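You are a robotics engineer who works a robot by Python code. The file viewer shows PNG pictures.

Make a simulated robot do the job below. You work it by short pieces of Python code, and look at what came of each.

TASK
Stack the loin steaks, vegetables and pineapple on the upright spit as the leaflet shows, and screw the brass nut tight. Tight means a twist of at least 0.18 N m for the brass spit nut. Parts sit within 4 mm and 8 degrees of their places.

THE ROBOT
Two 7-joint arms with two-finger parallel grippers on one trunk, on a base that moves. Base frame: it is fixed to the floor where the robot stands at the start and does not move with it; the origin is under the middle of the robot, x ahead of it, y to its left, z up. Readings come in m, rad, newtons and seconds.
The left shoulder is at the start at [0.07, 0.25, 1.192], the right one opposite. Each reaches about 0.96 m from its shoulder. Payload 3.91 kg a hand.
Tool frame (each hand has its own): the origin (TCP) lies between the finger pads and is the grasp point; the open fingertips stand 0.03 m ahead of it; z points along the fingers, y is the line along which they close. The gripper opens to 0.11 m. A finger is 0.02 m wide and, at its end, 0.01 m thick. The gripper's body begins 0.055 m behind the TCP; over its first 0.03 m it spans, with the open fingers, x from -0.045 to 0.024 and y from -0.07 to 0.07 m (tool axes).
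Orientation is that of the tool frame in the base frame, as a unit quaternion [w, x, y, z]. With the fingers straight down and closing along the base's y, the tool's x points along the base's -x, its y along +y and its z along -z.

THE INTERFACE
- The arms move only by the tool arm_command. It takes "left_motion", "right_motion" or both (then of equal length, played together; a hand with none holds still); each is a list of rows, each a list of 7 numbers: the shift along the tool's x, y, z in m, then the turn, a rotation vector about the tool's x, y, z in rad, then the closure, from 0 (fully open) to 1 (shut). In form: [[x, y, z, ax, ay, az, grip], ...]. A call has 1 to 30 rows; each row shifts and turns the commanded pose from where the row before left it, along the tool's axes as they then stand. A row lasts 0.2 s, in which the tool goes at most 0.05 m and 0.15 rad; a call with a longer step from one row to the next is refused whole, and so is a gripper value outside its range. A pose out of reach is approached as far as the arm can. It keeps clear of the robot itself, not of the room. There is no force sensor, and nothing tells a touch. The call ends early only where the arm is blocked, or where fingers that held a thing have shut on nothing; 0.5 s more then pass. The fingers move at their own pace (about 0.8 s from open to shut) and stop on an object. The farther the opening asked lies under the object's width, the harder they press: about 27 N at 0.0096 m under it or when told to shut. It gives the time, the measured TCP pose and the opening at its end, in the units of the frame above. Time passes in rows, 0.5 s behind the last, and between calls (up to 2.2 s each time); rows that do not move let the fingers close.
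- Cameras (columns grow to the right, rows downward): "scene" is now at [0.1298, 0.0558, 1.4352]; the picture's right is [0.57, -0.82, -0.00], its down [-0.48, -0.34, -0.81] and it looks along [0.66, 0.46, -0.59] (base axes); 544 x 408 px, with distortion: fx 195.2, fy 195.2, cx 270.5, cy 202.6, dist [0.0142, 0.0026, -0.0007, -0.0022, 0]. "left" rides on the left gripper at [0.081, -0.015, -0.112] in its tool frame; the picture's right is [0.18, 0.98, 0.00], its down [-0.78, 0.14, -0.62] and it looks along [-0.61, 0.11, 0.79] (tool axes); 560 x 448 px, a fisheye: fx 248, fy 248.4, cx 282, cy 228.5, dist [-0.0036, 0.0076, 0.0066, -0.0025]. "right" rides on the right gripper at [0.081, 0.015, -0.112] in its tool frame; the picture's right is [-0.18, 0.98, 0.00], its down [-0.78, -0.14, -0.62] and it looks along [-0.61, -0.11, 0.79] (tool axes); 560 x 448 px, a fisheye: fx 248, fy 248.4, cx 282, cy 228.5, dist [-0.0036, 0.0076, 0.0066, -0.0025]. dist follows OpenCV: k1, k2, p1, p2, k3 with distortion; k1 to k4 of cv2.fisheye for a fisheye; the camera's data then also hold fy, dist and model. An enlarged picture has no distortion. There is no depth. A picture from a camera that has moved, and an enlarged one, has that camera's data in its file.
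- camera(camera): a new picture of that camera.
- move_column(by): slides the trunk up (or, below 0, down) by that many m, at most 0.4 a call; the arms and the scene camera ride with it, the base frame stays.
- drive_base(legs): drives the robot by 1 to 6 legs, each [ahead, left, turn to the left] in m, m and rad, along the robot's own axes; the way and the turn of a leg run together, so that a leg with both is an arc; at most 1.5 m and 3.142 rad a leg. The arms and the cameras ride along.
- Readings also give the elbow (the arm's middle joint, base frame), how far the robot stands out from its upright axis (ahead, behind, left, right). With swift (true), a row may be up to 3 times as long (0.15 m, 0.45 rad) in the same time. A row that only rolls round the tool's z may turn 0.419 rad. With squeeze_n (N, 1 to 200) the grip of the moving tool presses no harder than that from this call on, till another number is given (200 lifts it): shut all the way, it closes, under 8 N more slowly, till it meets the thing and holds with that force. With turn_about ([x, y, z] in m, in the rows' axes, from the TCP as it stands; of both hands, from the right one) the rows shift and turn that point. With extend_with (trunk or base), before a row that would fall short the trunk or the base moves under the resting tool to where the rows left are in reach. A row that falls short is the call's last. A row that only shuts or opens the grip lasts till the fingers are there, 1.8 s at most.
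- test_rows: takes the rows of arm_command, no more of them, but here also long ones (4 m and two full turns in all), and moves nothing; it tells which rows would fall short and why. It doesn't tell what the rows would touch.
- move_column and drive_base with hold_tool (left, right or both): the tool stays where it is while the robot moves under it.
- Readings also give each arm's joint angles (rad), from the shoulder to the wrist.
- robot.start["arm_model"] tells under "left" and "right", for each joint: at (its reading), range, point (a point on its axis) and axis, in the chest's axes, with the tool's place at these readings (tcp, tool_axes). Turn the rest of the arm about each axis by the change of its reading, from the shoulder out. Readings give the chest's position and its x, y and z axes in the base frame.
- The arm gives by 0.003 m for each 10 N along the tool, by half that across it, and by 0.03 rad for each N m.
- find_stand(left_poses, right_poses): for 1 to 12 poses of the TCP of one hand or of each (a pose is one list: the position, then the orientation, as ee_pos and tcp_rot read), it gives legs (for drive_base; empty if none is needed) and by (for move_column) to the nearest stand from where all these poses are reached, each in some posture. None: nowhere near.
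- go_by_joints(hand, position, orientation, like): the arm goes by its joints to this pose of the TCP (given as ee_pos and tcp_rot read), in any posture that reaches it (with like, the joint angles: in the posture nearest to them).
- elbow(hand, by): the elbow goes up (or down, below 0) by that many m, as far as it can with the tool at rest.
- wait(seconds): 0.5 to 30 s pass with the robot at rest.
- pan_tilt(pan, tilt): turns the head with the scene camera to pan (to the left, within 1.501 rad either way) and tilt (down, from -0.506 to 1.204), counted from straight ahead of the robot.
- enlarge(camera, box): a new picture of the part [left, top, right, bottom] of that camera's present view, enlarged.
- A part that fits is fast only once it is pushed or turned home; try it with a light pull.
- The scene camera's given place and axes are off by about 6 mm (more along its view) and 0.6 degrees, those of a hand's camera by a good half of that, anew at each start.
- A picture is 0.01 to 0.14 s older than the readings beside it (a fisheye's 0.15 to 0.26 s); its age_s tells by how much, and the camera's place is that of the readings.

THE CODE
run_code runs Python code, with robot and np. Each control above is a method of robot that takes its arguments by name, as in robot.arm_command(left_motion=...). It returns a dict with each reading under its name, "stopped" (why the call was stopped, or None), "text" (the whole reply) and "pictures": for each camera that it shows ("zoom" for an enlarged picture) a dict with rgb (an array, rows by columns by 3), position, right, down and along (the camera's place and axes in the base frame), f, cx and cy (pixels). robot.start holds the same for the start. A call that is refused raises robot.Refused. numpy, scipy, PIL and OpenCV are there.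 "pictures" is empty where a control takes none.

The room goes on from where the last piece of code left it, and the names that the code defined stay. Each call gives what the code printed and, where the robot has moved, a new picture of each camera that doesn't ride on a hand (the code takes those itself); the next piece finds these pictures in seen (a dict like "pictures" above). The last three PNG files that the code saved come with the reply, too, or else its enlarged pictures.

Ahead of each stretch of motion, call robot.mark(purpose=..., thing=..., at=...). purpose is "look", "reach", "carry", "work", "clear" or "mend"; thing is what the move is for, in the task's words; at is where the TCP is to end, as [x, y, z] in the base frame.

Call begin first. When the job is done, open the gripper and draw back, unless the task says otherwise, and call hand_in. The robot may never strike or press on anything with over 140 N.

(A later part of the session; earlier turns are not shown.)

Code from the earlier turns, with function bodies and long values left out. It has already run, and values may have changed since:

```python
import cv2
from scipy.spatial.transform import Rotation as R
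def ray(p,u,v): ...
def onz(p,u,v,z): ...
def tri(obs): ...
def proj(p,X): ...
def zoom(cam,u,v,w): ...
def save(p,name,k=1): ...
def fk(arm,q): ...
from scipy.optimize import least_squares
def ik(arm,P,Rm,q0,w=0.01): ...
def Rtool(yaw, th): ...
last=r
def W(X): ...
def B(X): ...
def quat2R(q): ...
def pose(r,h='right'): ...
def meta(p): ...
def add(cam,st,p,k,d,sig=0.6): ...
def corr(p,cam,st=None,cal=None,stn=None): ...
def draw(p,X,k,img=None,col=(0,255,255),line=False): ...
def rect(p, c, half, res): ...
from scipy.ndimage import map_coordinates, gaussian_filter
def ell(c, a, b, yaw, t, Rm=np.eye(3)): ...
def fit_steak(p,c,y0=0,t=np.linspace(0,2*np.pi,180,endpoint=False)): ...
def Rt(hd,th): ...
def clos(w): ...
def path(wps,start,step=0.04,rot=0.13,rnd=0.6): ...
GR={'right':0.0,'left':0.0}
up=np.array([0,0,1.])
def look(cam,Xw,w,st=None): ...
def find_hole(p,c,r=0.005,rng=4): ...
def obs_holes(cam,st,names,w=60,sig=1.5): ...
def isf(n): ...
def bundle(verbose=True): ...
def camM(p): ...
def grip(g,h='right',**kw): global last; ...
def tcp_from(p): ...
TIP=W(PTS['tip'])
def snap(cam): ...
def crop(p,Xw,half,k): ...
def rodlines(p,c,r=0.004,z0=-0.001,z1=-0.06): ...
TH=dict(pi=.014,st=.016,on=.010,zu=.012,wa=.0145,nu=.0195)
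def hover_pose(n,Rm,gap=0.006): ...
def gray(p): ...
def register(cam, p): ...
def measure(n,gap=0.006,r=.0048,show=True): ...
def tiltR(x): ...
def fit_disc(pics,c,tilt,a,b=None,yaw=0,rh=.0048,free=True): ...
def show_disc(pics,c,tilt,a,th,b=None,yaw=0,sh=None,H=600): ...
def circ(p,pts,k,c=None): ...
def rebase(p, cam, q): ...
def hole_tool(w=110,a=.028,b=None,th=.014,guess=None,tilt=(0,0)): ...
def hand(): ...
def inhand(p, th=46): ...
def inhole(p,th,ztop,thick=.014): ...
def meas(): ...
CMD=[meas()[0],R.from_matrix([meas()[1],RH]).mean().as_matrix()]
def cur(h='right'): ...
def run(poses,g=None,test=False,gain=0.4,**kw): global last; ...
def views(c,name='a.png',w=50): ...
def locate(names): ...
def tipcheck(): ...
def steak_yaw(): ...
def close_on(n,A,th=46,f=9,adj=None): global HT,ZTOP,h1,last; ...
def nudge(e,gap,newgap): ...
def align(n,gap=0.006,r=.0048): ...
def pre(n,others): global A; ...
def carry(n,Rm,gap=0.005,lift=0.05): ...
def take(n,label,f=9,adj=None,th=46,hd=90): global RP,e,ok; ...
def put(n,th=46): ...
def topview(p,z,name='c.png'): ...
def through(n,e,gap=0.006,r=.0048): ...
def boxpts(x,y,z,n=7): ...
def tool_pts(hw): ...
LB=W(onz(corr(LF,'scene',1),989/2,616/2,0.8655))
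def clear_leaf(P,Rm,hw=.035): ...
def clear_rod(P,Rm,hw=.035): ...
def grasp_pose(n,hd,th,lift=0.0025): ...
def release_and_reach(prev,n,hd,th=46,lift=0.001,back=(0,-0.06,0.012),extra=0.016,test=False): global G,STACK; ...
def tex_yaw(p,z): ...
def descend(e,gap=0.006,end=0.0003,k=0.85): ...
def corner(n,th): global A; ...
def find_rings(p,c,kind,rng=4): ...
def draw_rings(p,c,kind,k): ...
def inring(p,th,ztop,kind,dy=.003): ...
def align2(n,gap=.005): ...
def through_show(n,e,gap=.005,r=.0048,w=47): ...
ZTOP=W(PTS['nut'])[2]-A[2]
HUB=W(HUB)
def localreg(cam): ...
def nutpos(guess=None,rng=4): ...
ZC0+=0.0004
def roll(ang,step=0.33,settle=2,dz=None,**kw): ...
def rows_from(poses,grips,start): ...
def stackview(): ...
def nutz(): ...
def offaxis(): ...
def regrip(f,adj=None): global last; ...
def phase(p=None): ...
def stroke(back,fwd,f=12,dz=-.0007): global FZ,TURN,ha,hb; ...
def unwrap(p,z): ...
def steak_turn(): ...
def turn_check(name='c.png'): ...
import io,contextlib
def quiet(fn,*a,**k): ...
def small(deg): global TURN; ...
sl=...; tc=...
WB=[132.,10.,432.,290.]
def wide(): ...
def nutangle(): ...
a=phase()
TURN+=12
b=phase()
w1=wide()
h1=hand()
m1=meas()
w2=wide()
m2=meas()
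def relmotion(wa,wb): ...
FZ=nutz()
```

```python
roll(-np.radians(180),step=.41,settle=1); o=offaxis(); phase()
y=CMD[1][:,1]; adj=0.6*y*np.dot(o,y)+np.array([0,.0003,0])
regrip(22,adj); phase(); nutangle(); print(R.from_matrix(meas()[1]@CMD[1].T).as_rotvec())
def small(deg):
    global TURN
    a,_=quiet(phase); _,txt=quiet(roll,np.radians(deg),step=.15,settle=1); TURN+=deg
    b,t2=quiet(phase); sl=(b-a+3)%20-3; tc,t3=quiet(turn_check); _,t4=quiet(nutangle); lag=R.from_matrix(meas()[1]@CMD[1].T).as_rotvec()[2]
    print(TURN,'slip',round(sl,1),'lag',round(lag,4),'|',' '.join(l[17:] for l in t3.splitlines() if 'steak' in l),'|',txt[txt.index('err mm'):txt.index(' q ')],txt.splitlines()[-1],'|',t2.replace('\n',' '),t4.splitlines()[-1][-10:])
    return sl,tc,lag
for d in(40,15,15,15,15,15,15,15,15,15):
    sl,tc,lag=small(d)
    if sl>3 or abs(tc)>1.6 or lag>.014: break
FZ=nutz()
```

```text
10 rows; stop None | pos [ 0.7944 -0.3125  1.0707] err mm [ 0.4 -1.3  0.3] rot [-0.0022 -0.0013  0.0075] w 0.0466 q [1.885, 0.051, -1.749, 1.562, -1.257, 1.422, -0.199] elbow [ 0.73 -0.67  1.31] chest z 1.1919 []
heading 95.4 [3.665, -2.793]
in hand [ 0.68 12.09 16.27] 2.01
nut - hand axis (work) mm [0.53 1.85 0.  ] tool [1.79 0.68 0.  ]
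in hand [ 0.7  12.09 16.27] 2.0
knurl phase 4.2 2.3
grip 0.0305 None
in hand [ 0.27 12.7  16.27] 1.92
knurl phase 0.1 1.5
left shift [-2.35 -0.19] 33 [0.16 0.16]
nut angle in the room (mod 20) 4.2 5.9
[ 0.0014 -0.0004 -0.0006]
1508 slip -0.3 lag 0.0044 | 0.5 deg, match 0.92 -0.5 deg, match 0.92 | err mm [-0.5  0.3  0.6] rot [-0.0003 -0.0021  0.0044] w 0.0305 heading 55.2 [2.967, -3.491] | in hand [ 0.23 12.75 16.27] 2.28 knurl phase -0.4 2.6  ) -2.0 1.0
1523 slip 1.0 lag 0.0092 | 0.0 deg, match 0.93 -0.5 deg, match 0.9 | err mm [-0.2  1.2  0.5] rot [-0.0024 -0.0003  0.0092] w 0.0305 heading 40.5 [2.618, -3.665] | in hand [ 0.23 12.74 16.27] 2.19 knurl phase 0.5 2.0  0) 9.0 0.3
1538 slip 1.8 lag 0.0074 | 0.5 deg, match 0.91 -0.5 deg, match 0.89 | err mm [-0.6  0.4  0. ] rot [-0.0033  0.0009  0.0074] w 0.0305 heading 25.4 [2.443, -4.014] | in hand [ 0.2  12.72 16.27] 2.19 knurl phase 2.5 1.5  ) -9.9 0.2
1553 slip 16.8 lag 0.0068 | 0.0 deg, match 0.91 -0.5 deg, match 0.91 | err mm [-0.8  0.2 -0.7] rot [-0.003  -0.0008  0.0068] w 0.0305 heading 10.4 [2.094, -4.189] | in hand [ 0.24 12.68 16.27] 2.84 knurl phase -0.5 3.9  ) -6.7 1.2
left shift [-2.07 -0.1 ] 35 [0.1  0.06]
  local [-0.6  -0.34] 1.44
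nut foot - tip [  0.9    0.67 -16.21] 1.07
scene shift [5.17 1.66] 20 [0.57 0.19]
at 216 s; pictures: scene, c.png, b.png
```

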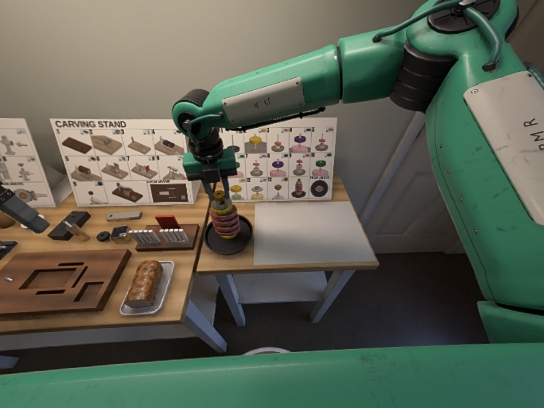

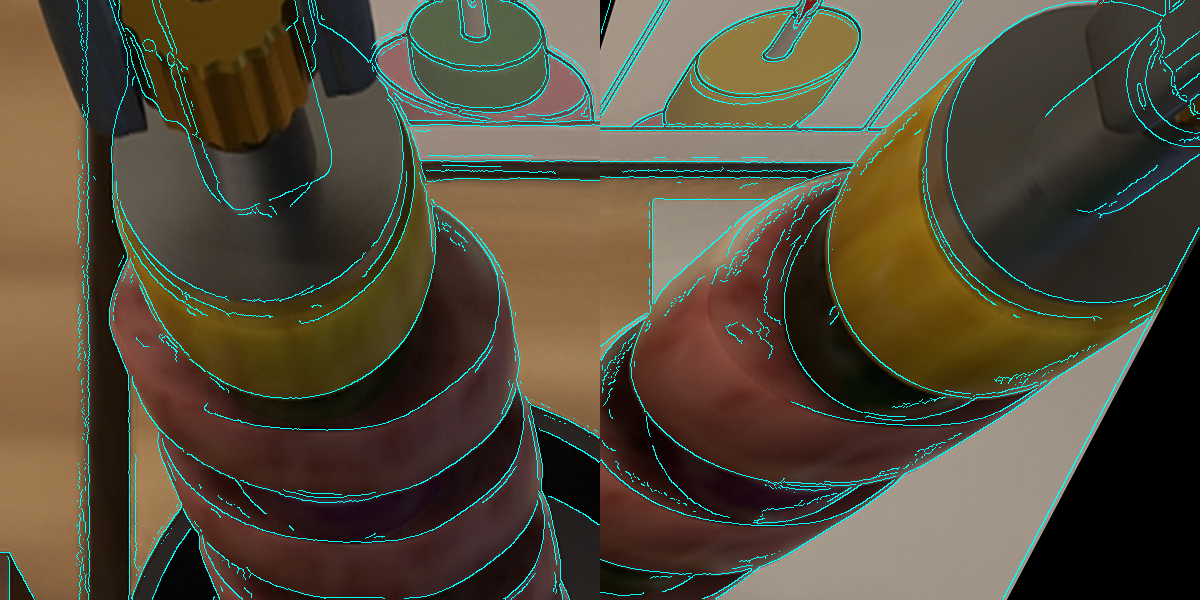

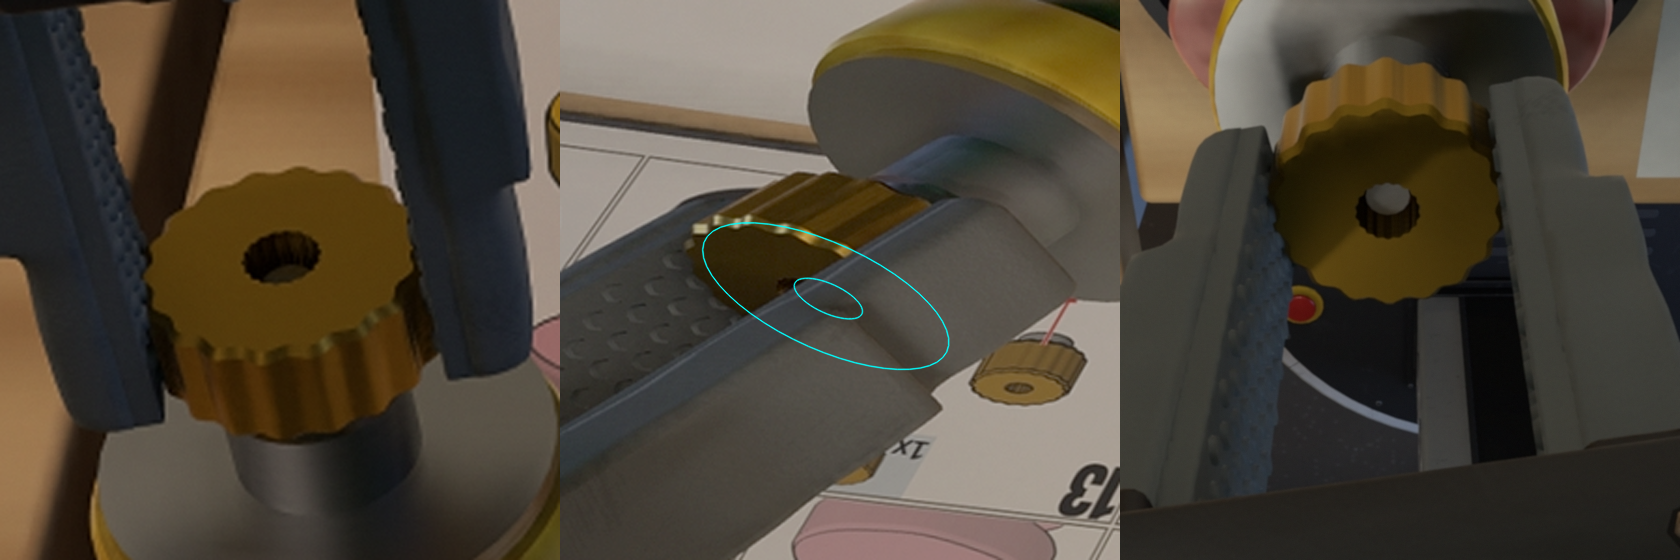

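```python
FZ=-.015
def phase(p=None):
    p=hand() if p is None else p; zt=ZTOP+FZ-(CMD[0][2]-ZC0); h,q,c=inring(p,0,zt,'nu',dy=.011)
    im=np.log(gaussian_filter(np.asarray(q['rgb']).astype(float),(1,1,0))+10)
    t=np.radians(np.r_[np.arange(110,250,1.),np.arange(-60,60,1.)]); U=np.stack([-np.sin(t),np.cos(t),0*t],1); best=[]
    for r0 in(.0150,.0152,.0154,.0156):
        for a in np.arange(-10,10,.25):
            rr=r0+.0005*np.cos(18*(t-np.radians(a))); v=[]
            for d in(-.0002,.0002):
                uv=proj(q,B(c-up*.0005+U*(rr+d)[:,None])); v.append(np.stack([map_coordinates(im[...,k],[uv[:,1],uv[:,0]],order=1) for k in range(3)],1))
            best.append((np.sqrt(np.linalg.norm(v[0]-v[1],axis=1))[:140].mean(),a,r0))
    s,a,r0=max(best); print('knurl phase',a,round(s,2),r0); return a
phase(); phase(h1)
for d in(15,15,15,15,15,15):
    sl,tc,lag=small(d)
    if 3<sl<16 or abs(tc)>1.6 or lag>.014 or last['right_grip_width']>.0311: break
_=nutz()
```

```text
in hand [ 0.2  12.5  15.97] 2.84
knurl phase -9.75 0.8 0.0156
in hand [ 0.15 12.02 15.97] 3.61
knurl phase 8.75 0.82 0.0154
1568 slip 1.0 lag 0.013 | 0.0 deg, match 0.9 -0.5 deg, match 0.9 | err mm [-1.   0.9 -0.4] rot [-0.0015  0.0032  0.013 ] w 0.0305 heading -4.3 [1.92, -4.538] | in hand [ 0.2  12.46 15.97] 3.14 knurl phase -9.0 0.8 0.0156  0) 6.7 2.9
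1583 slip -1.2 lag 0.0117 | 0.0 deg, match 0.89 -0.5 deg, match 0.89 | err mm [-0.7  0.2 -0.8] rot [-0.003   0.0003  0.0117] w 0.0305 heading -19.3 [1.571, -4.712] | in hand [ 0.19 12.46 15.97] 3.45 knurl phase 9.75 0.85 0.0156  ) -8.3 5.9
1598 slip 5.5 lag 0.0162 | 0.0 deg, match 0.89 -0.5 deg, match 0.9 | err mm [-0.6  0.9 -0.4] rot [-0.0014  0.0027  0.0162] w 0.0312 heading -34.1 [1.396, -5.061] | in hand [ 0.18 12.58 15.97] 3.58 knurl phase -4.75 0.81 0.0154  0) 3.7 6.4
left shift [-3.05 -0.25] 34 [0.13 0.1 ]
  local [-1.37 -0.55] 1.79
nut foot - tip [ -0.04  -0.03 -14.88] 2.2
scene shift [7.34 1.53] 20 [1.11 0.29]
at 219 s; pictures: scene, c.png, b.png
```

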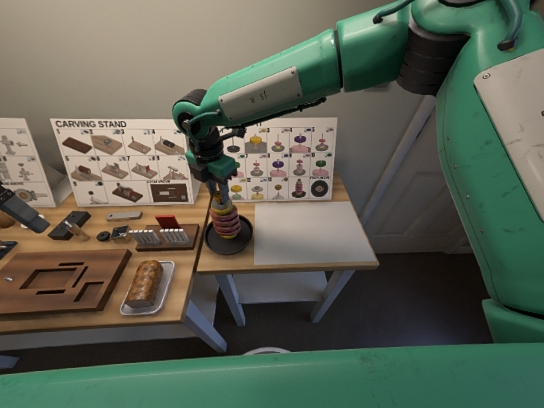

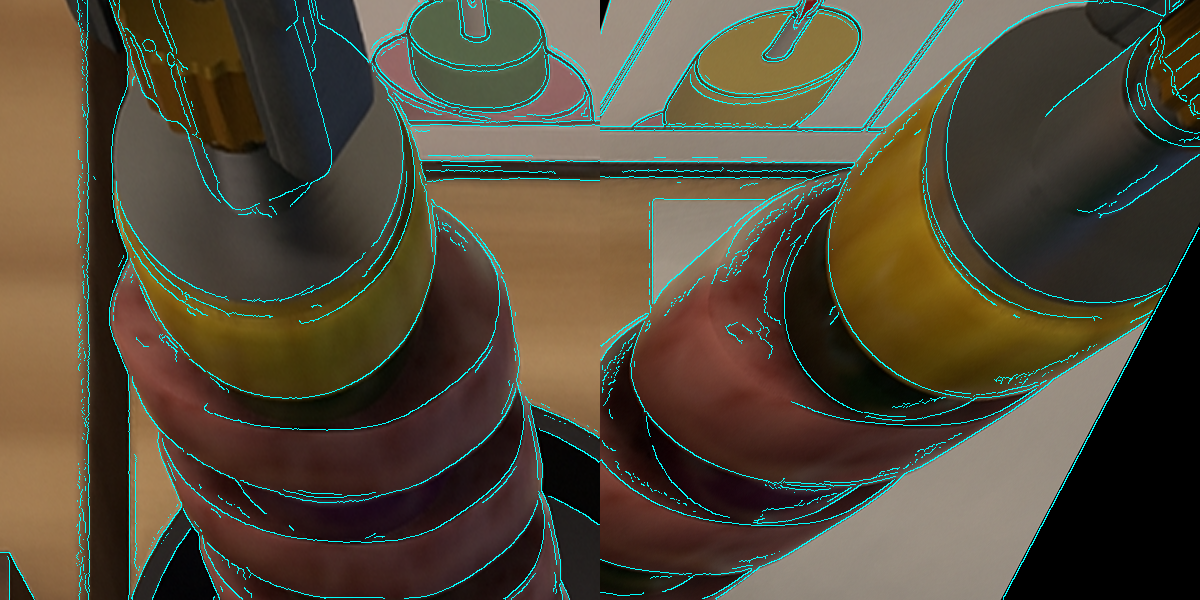

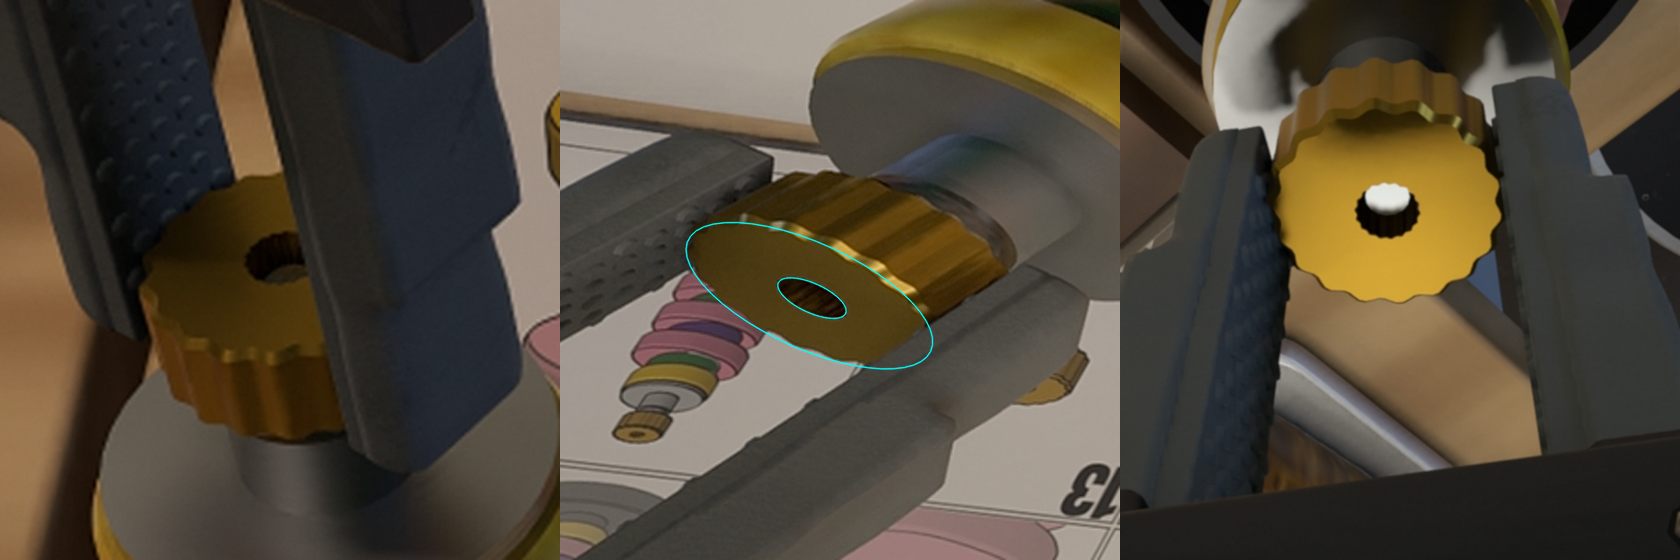

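```python
w1=wide(); m1=meas(); nutangle(); a=phase(); q1=last['right_joint angles']
robot.mark(purpose='clear',thing='brass spit nut',at=B(CMD[0]).tolist())
grip(clos(.06)); w2=wide(); m2=meas(); nutangle(); b=phase(); print(q1,last['right_joint angles'])
print('by readings',R.from_matrix(m2[1]@m1[1].T).as_rotvec(),(m2[0]-m1[0])*1e3); relmotion(w1,w2); FZ=nutz()
q=localreg('left'); p=rebase(look('left',HUB,16),'left',q); save(255*(p['rgb']/255.)**.6,'a.png',1.5)
```

```text
left shift [-3.05 -0.25] 34 [0.12 0.1 ]
nut angle in the room (mod 20) 3.7 6.2
in hand [ 0.18 12.58 15.97] 3.58
knurl phase -4.75 0.81 0.0154
grip 0.06 None [ 0.793  -0.3115  1.07  ]
left shift [-1.46 -0.16] 37 [0.12 0.08]
nut angle in the room (mod 20) 3.6 5.2
in hand [-0.88 11.78 15.97] 3.56
knurl phase -2.25 0.77 0.0154
[2.098, -0.017, -1.998, 1.56, -0.995, 1.199, 1.951] [2.1, -0.016, -2.0, 1.56, -0.993, 1.199, 1.96]
by readings [-0.0001  0.0016 -0.0102] [-0.5903 -1.8304 -0.7451]
131 shift mm [ 0.51 -0.96  0.18] rot [-0.0012 -0.0007 -0.0492] +- [0.0009 0.0017 0.0011] torque about 1.64
left shift [-1.46 -0.16] 37 [0.12 0.08]
  local [-0.61 -0.61] 1.82
nut foot - tip [  0.     0.   -14.89] 2.15
scene shift [4.88 1.63] 18 [0.2  0.04]
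left shift [-1.46 -0.16] 37 [0.12 0.08]
  local [-0.62 -0.67] 1.81
at 219 s; pictures: scene, b.png, a.png
```

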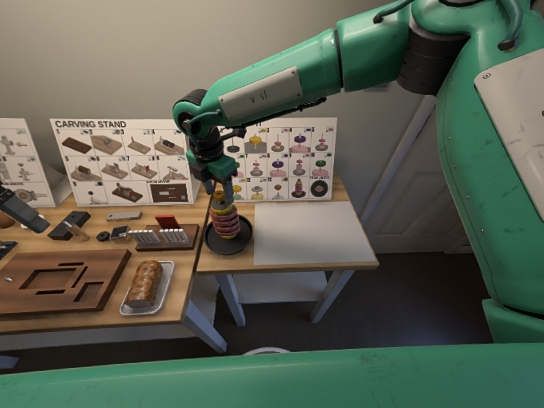

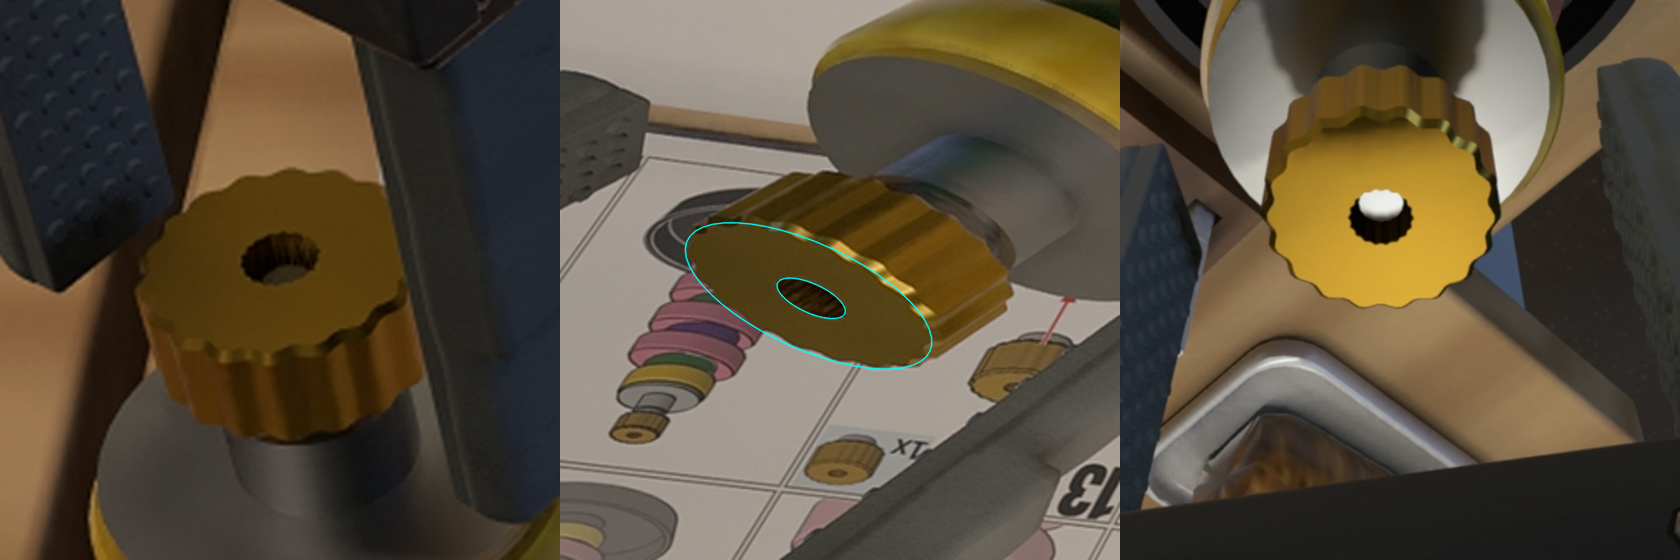

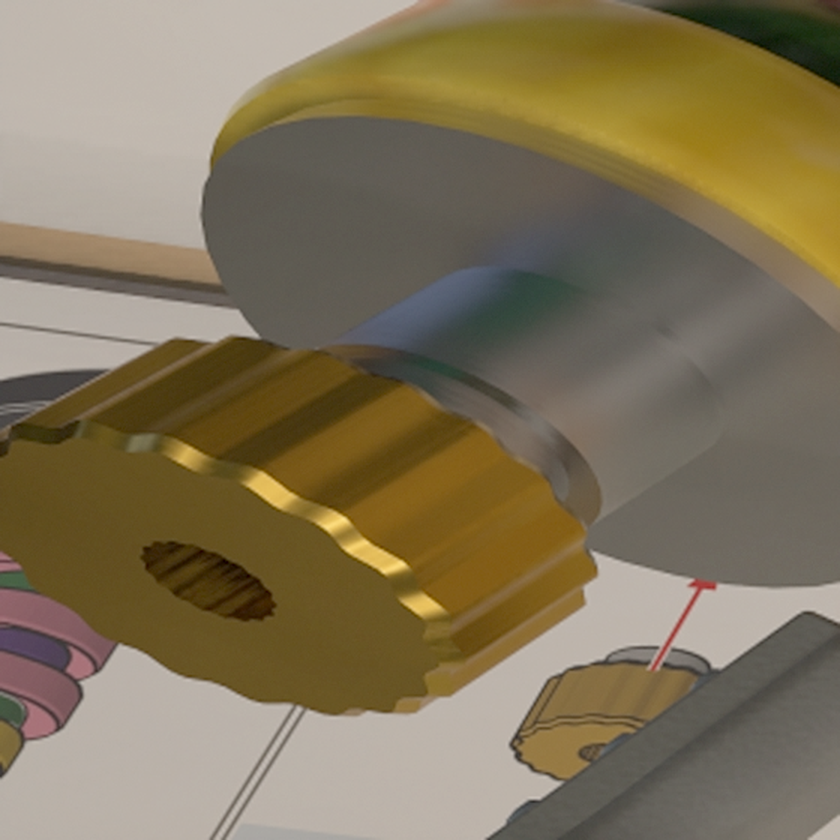

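```python
P0,R0=cur(); end=P0+np.array([-.03,-.13,.085])
robot.mark(purpose='clear',thing='brass spit nut',at=B(end).tolist())
ps=path([(P0+up*.05,R0),(end,R0)],(P0,R0),step=.03); run(ps,test=True); run(ps,np.linspace(GR['right'],0,len(ps)))
turn_check('x.png'); nutangle(); _=nutz()
a=look('scene',[*TIP[:2],0.96],84); save(255*(a['rgb']/255.)**.7,'a.png',2)
b=look('left',[*TIP[:2],0.965],70); save(np.rot90(255*(b['rgb']/255.)**.7,-1),'d.png',1.6)
save(zoom('scene',240,215,300),'c.png',2)
```

```text
8 every row is in reach
8 rows; stop None | pos [ 0.7643 -0.4408  1.1539] err mm [-0.1  0.1 -1.5] rot [ 0.0014 -0.0017  0.0051] w 0.11 q [2.274, 0.323, -1.97, 1.848, -0.951, 1.292, 1.911] elbow [ 0.65 -0.78  1.43] chest z 1.192 []
scene shift [5.13 2.93] 38 [0.26 0.12]
left shift [ 0.05 -0.43] 60 [0.15 0.14]
top steak turned 0.5 deg, match 0.85
top steak turned 0.0 deg, match 0.85
left shift [ 0.05 -0.43] 60 [0.15 0.14]
nut angle in the room (mod 20) 3.7 8.9
left shift [ 0.05 -0.43] 60 [0.16 0.14]
  local [ 0.58 -0.35] 1.72
nut foot - tip [  0.02   0.01 -14.92] 2.38
scene shift [5.13 2.93] 38 [0.26 0.13]
at 221 s; pictures: scene, a.png, d.png, c.png
```

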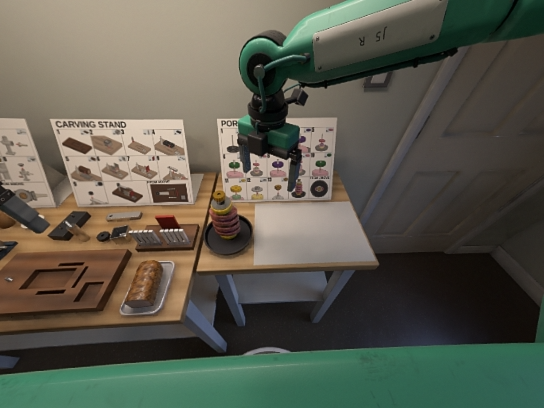

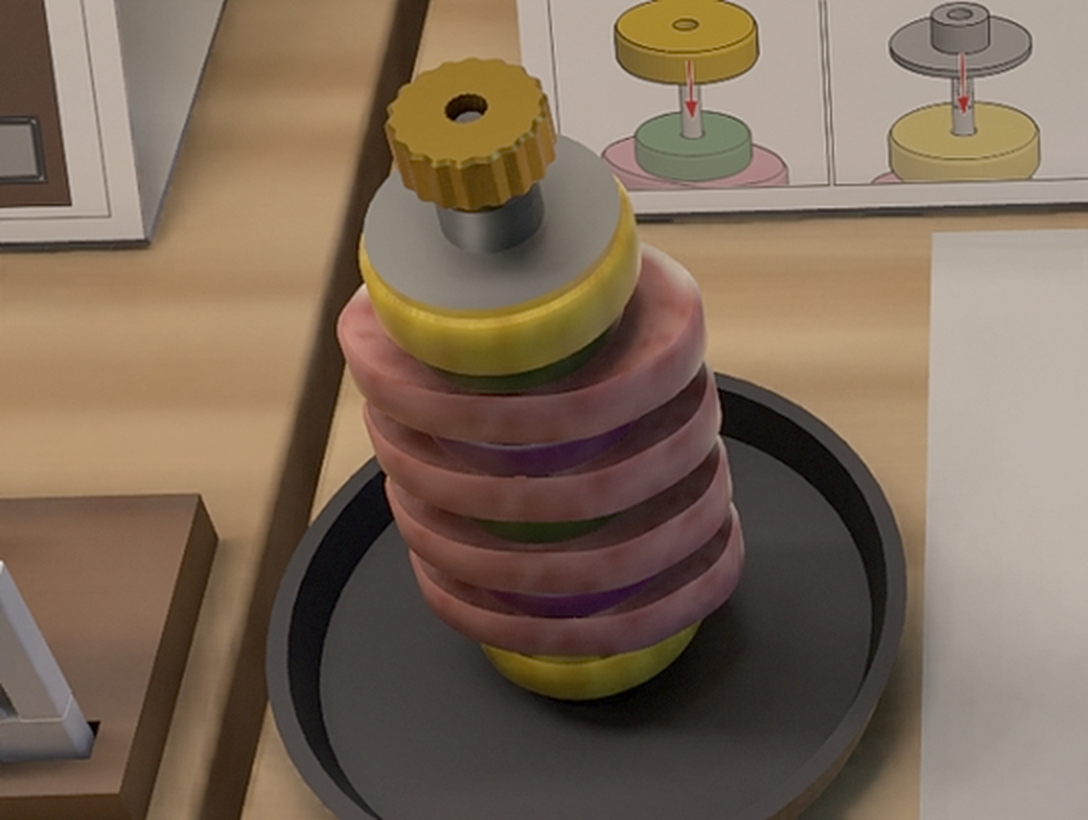

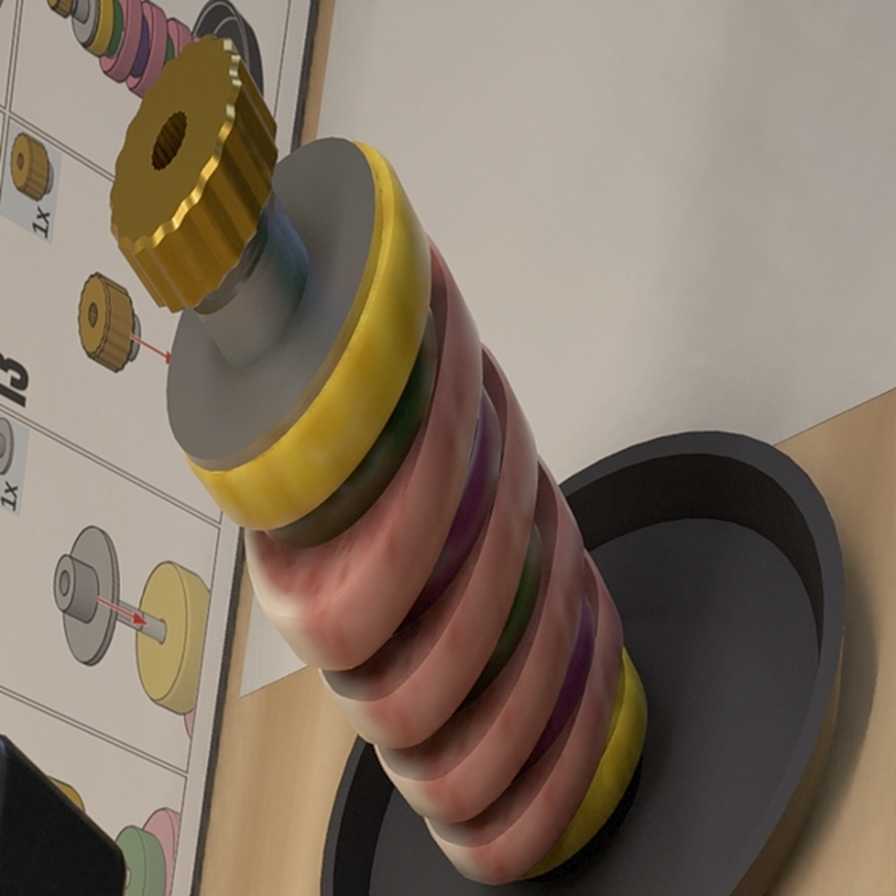

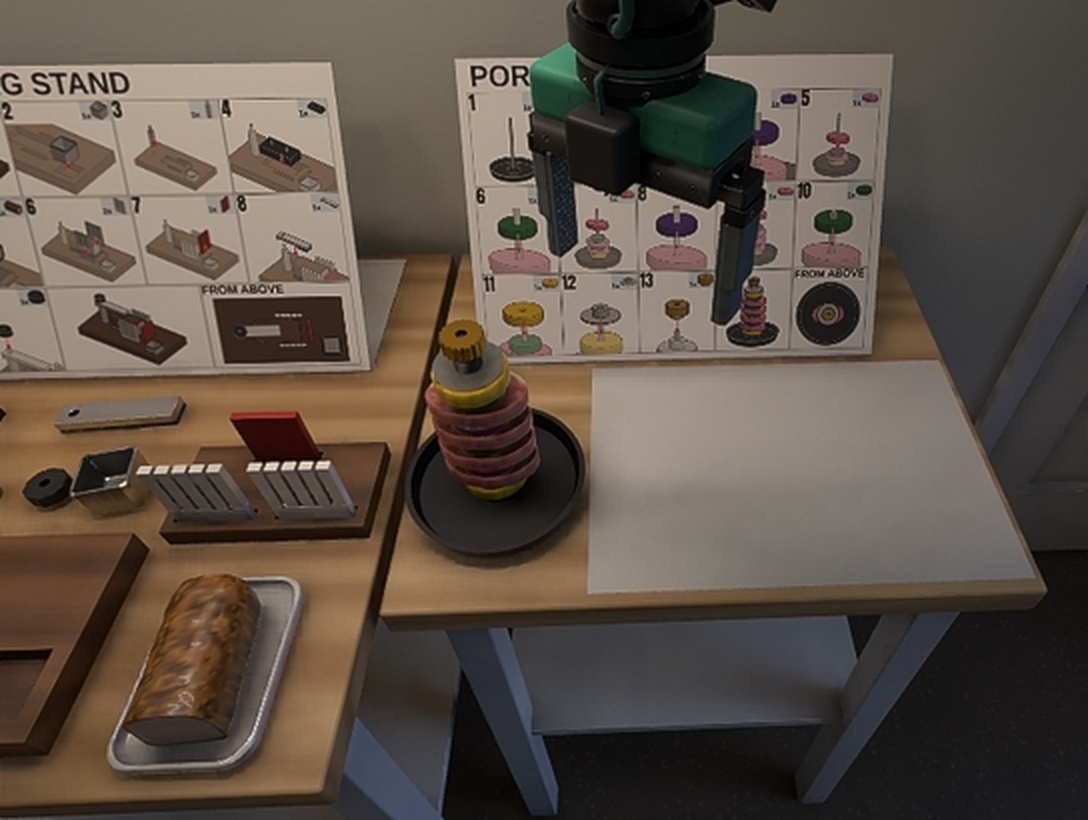

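Request:
hand_in()

```text
Handed in.
```

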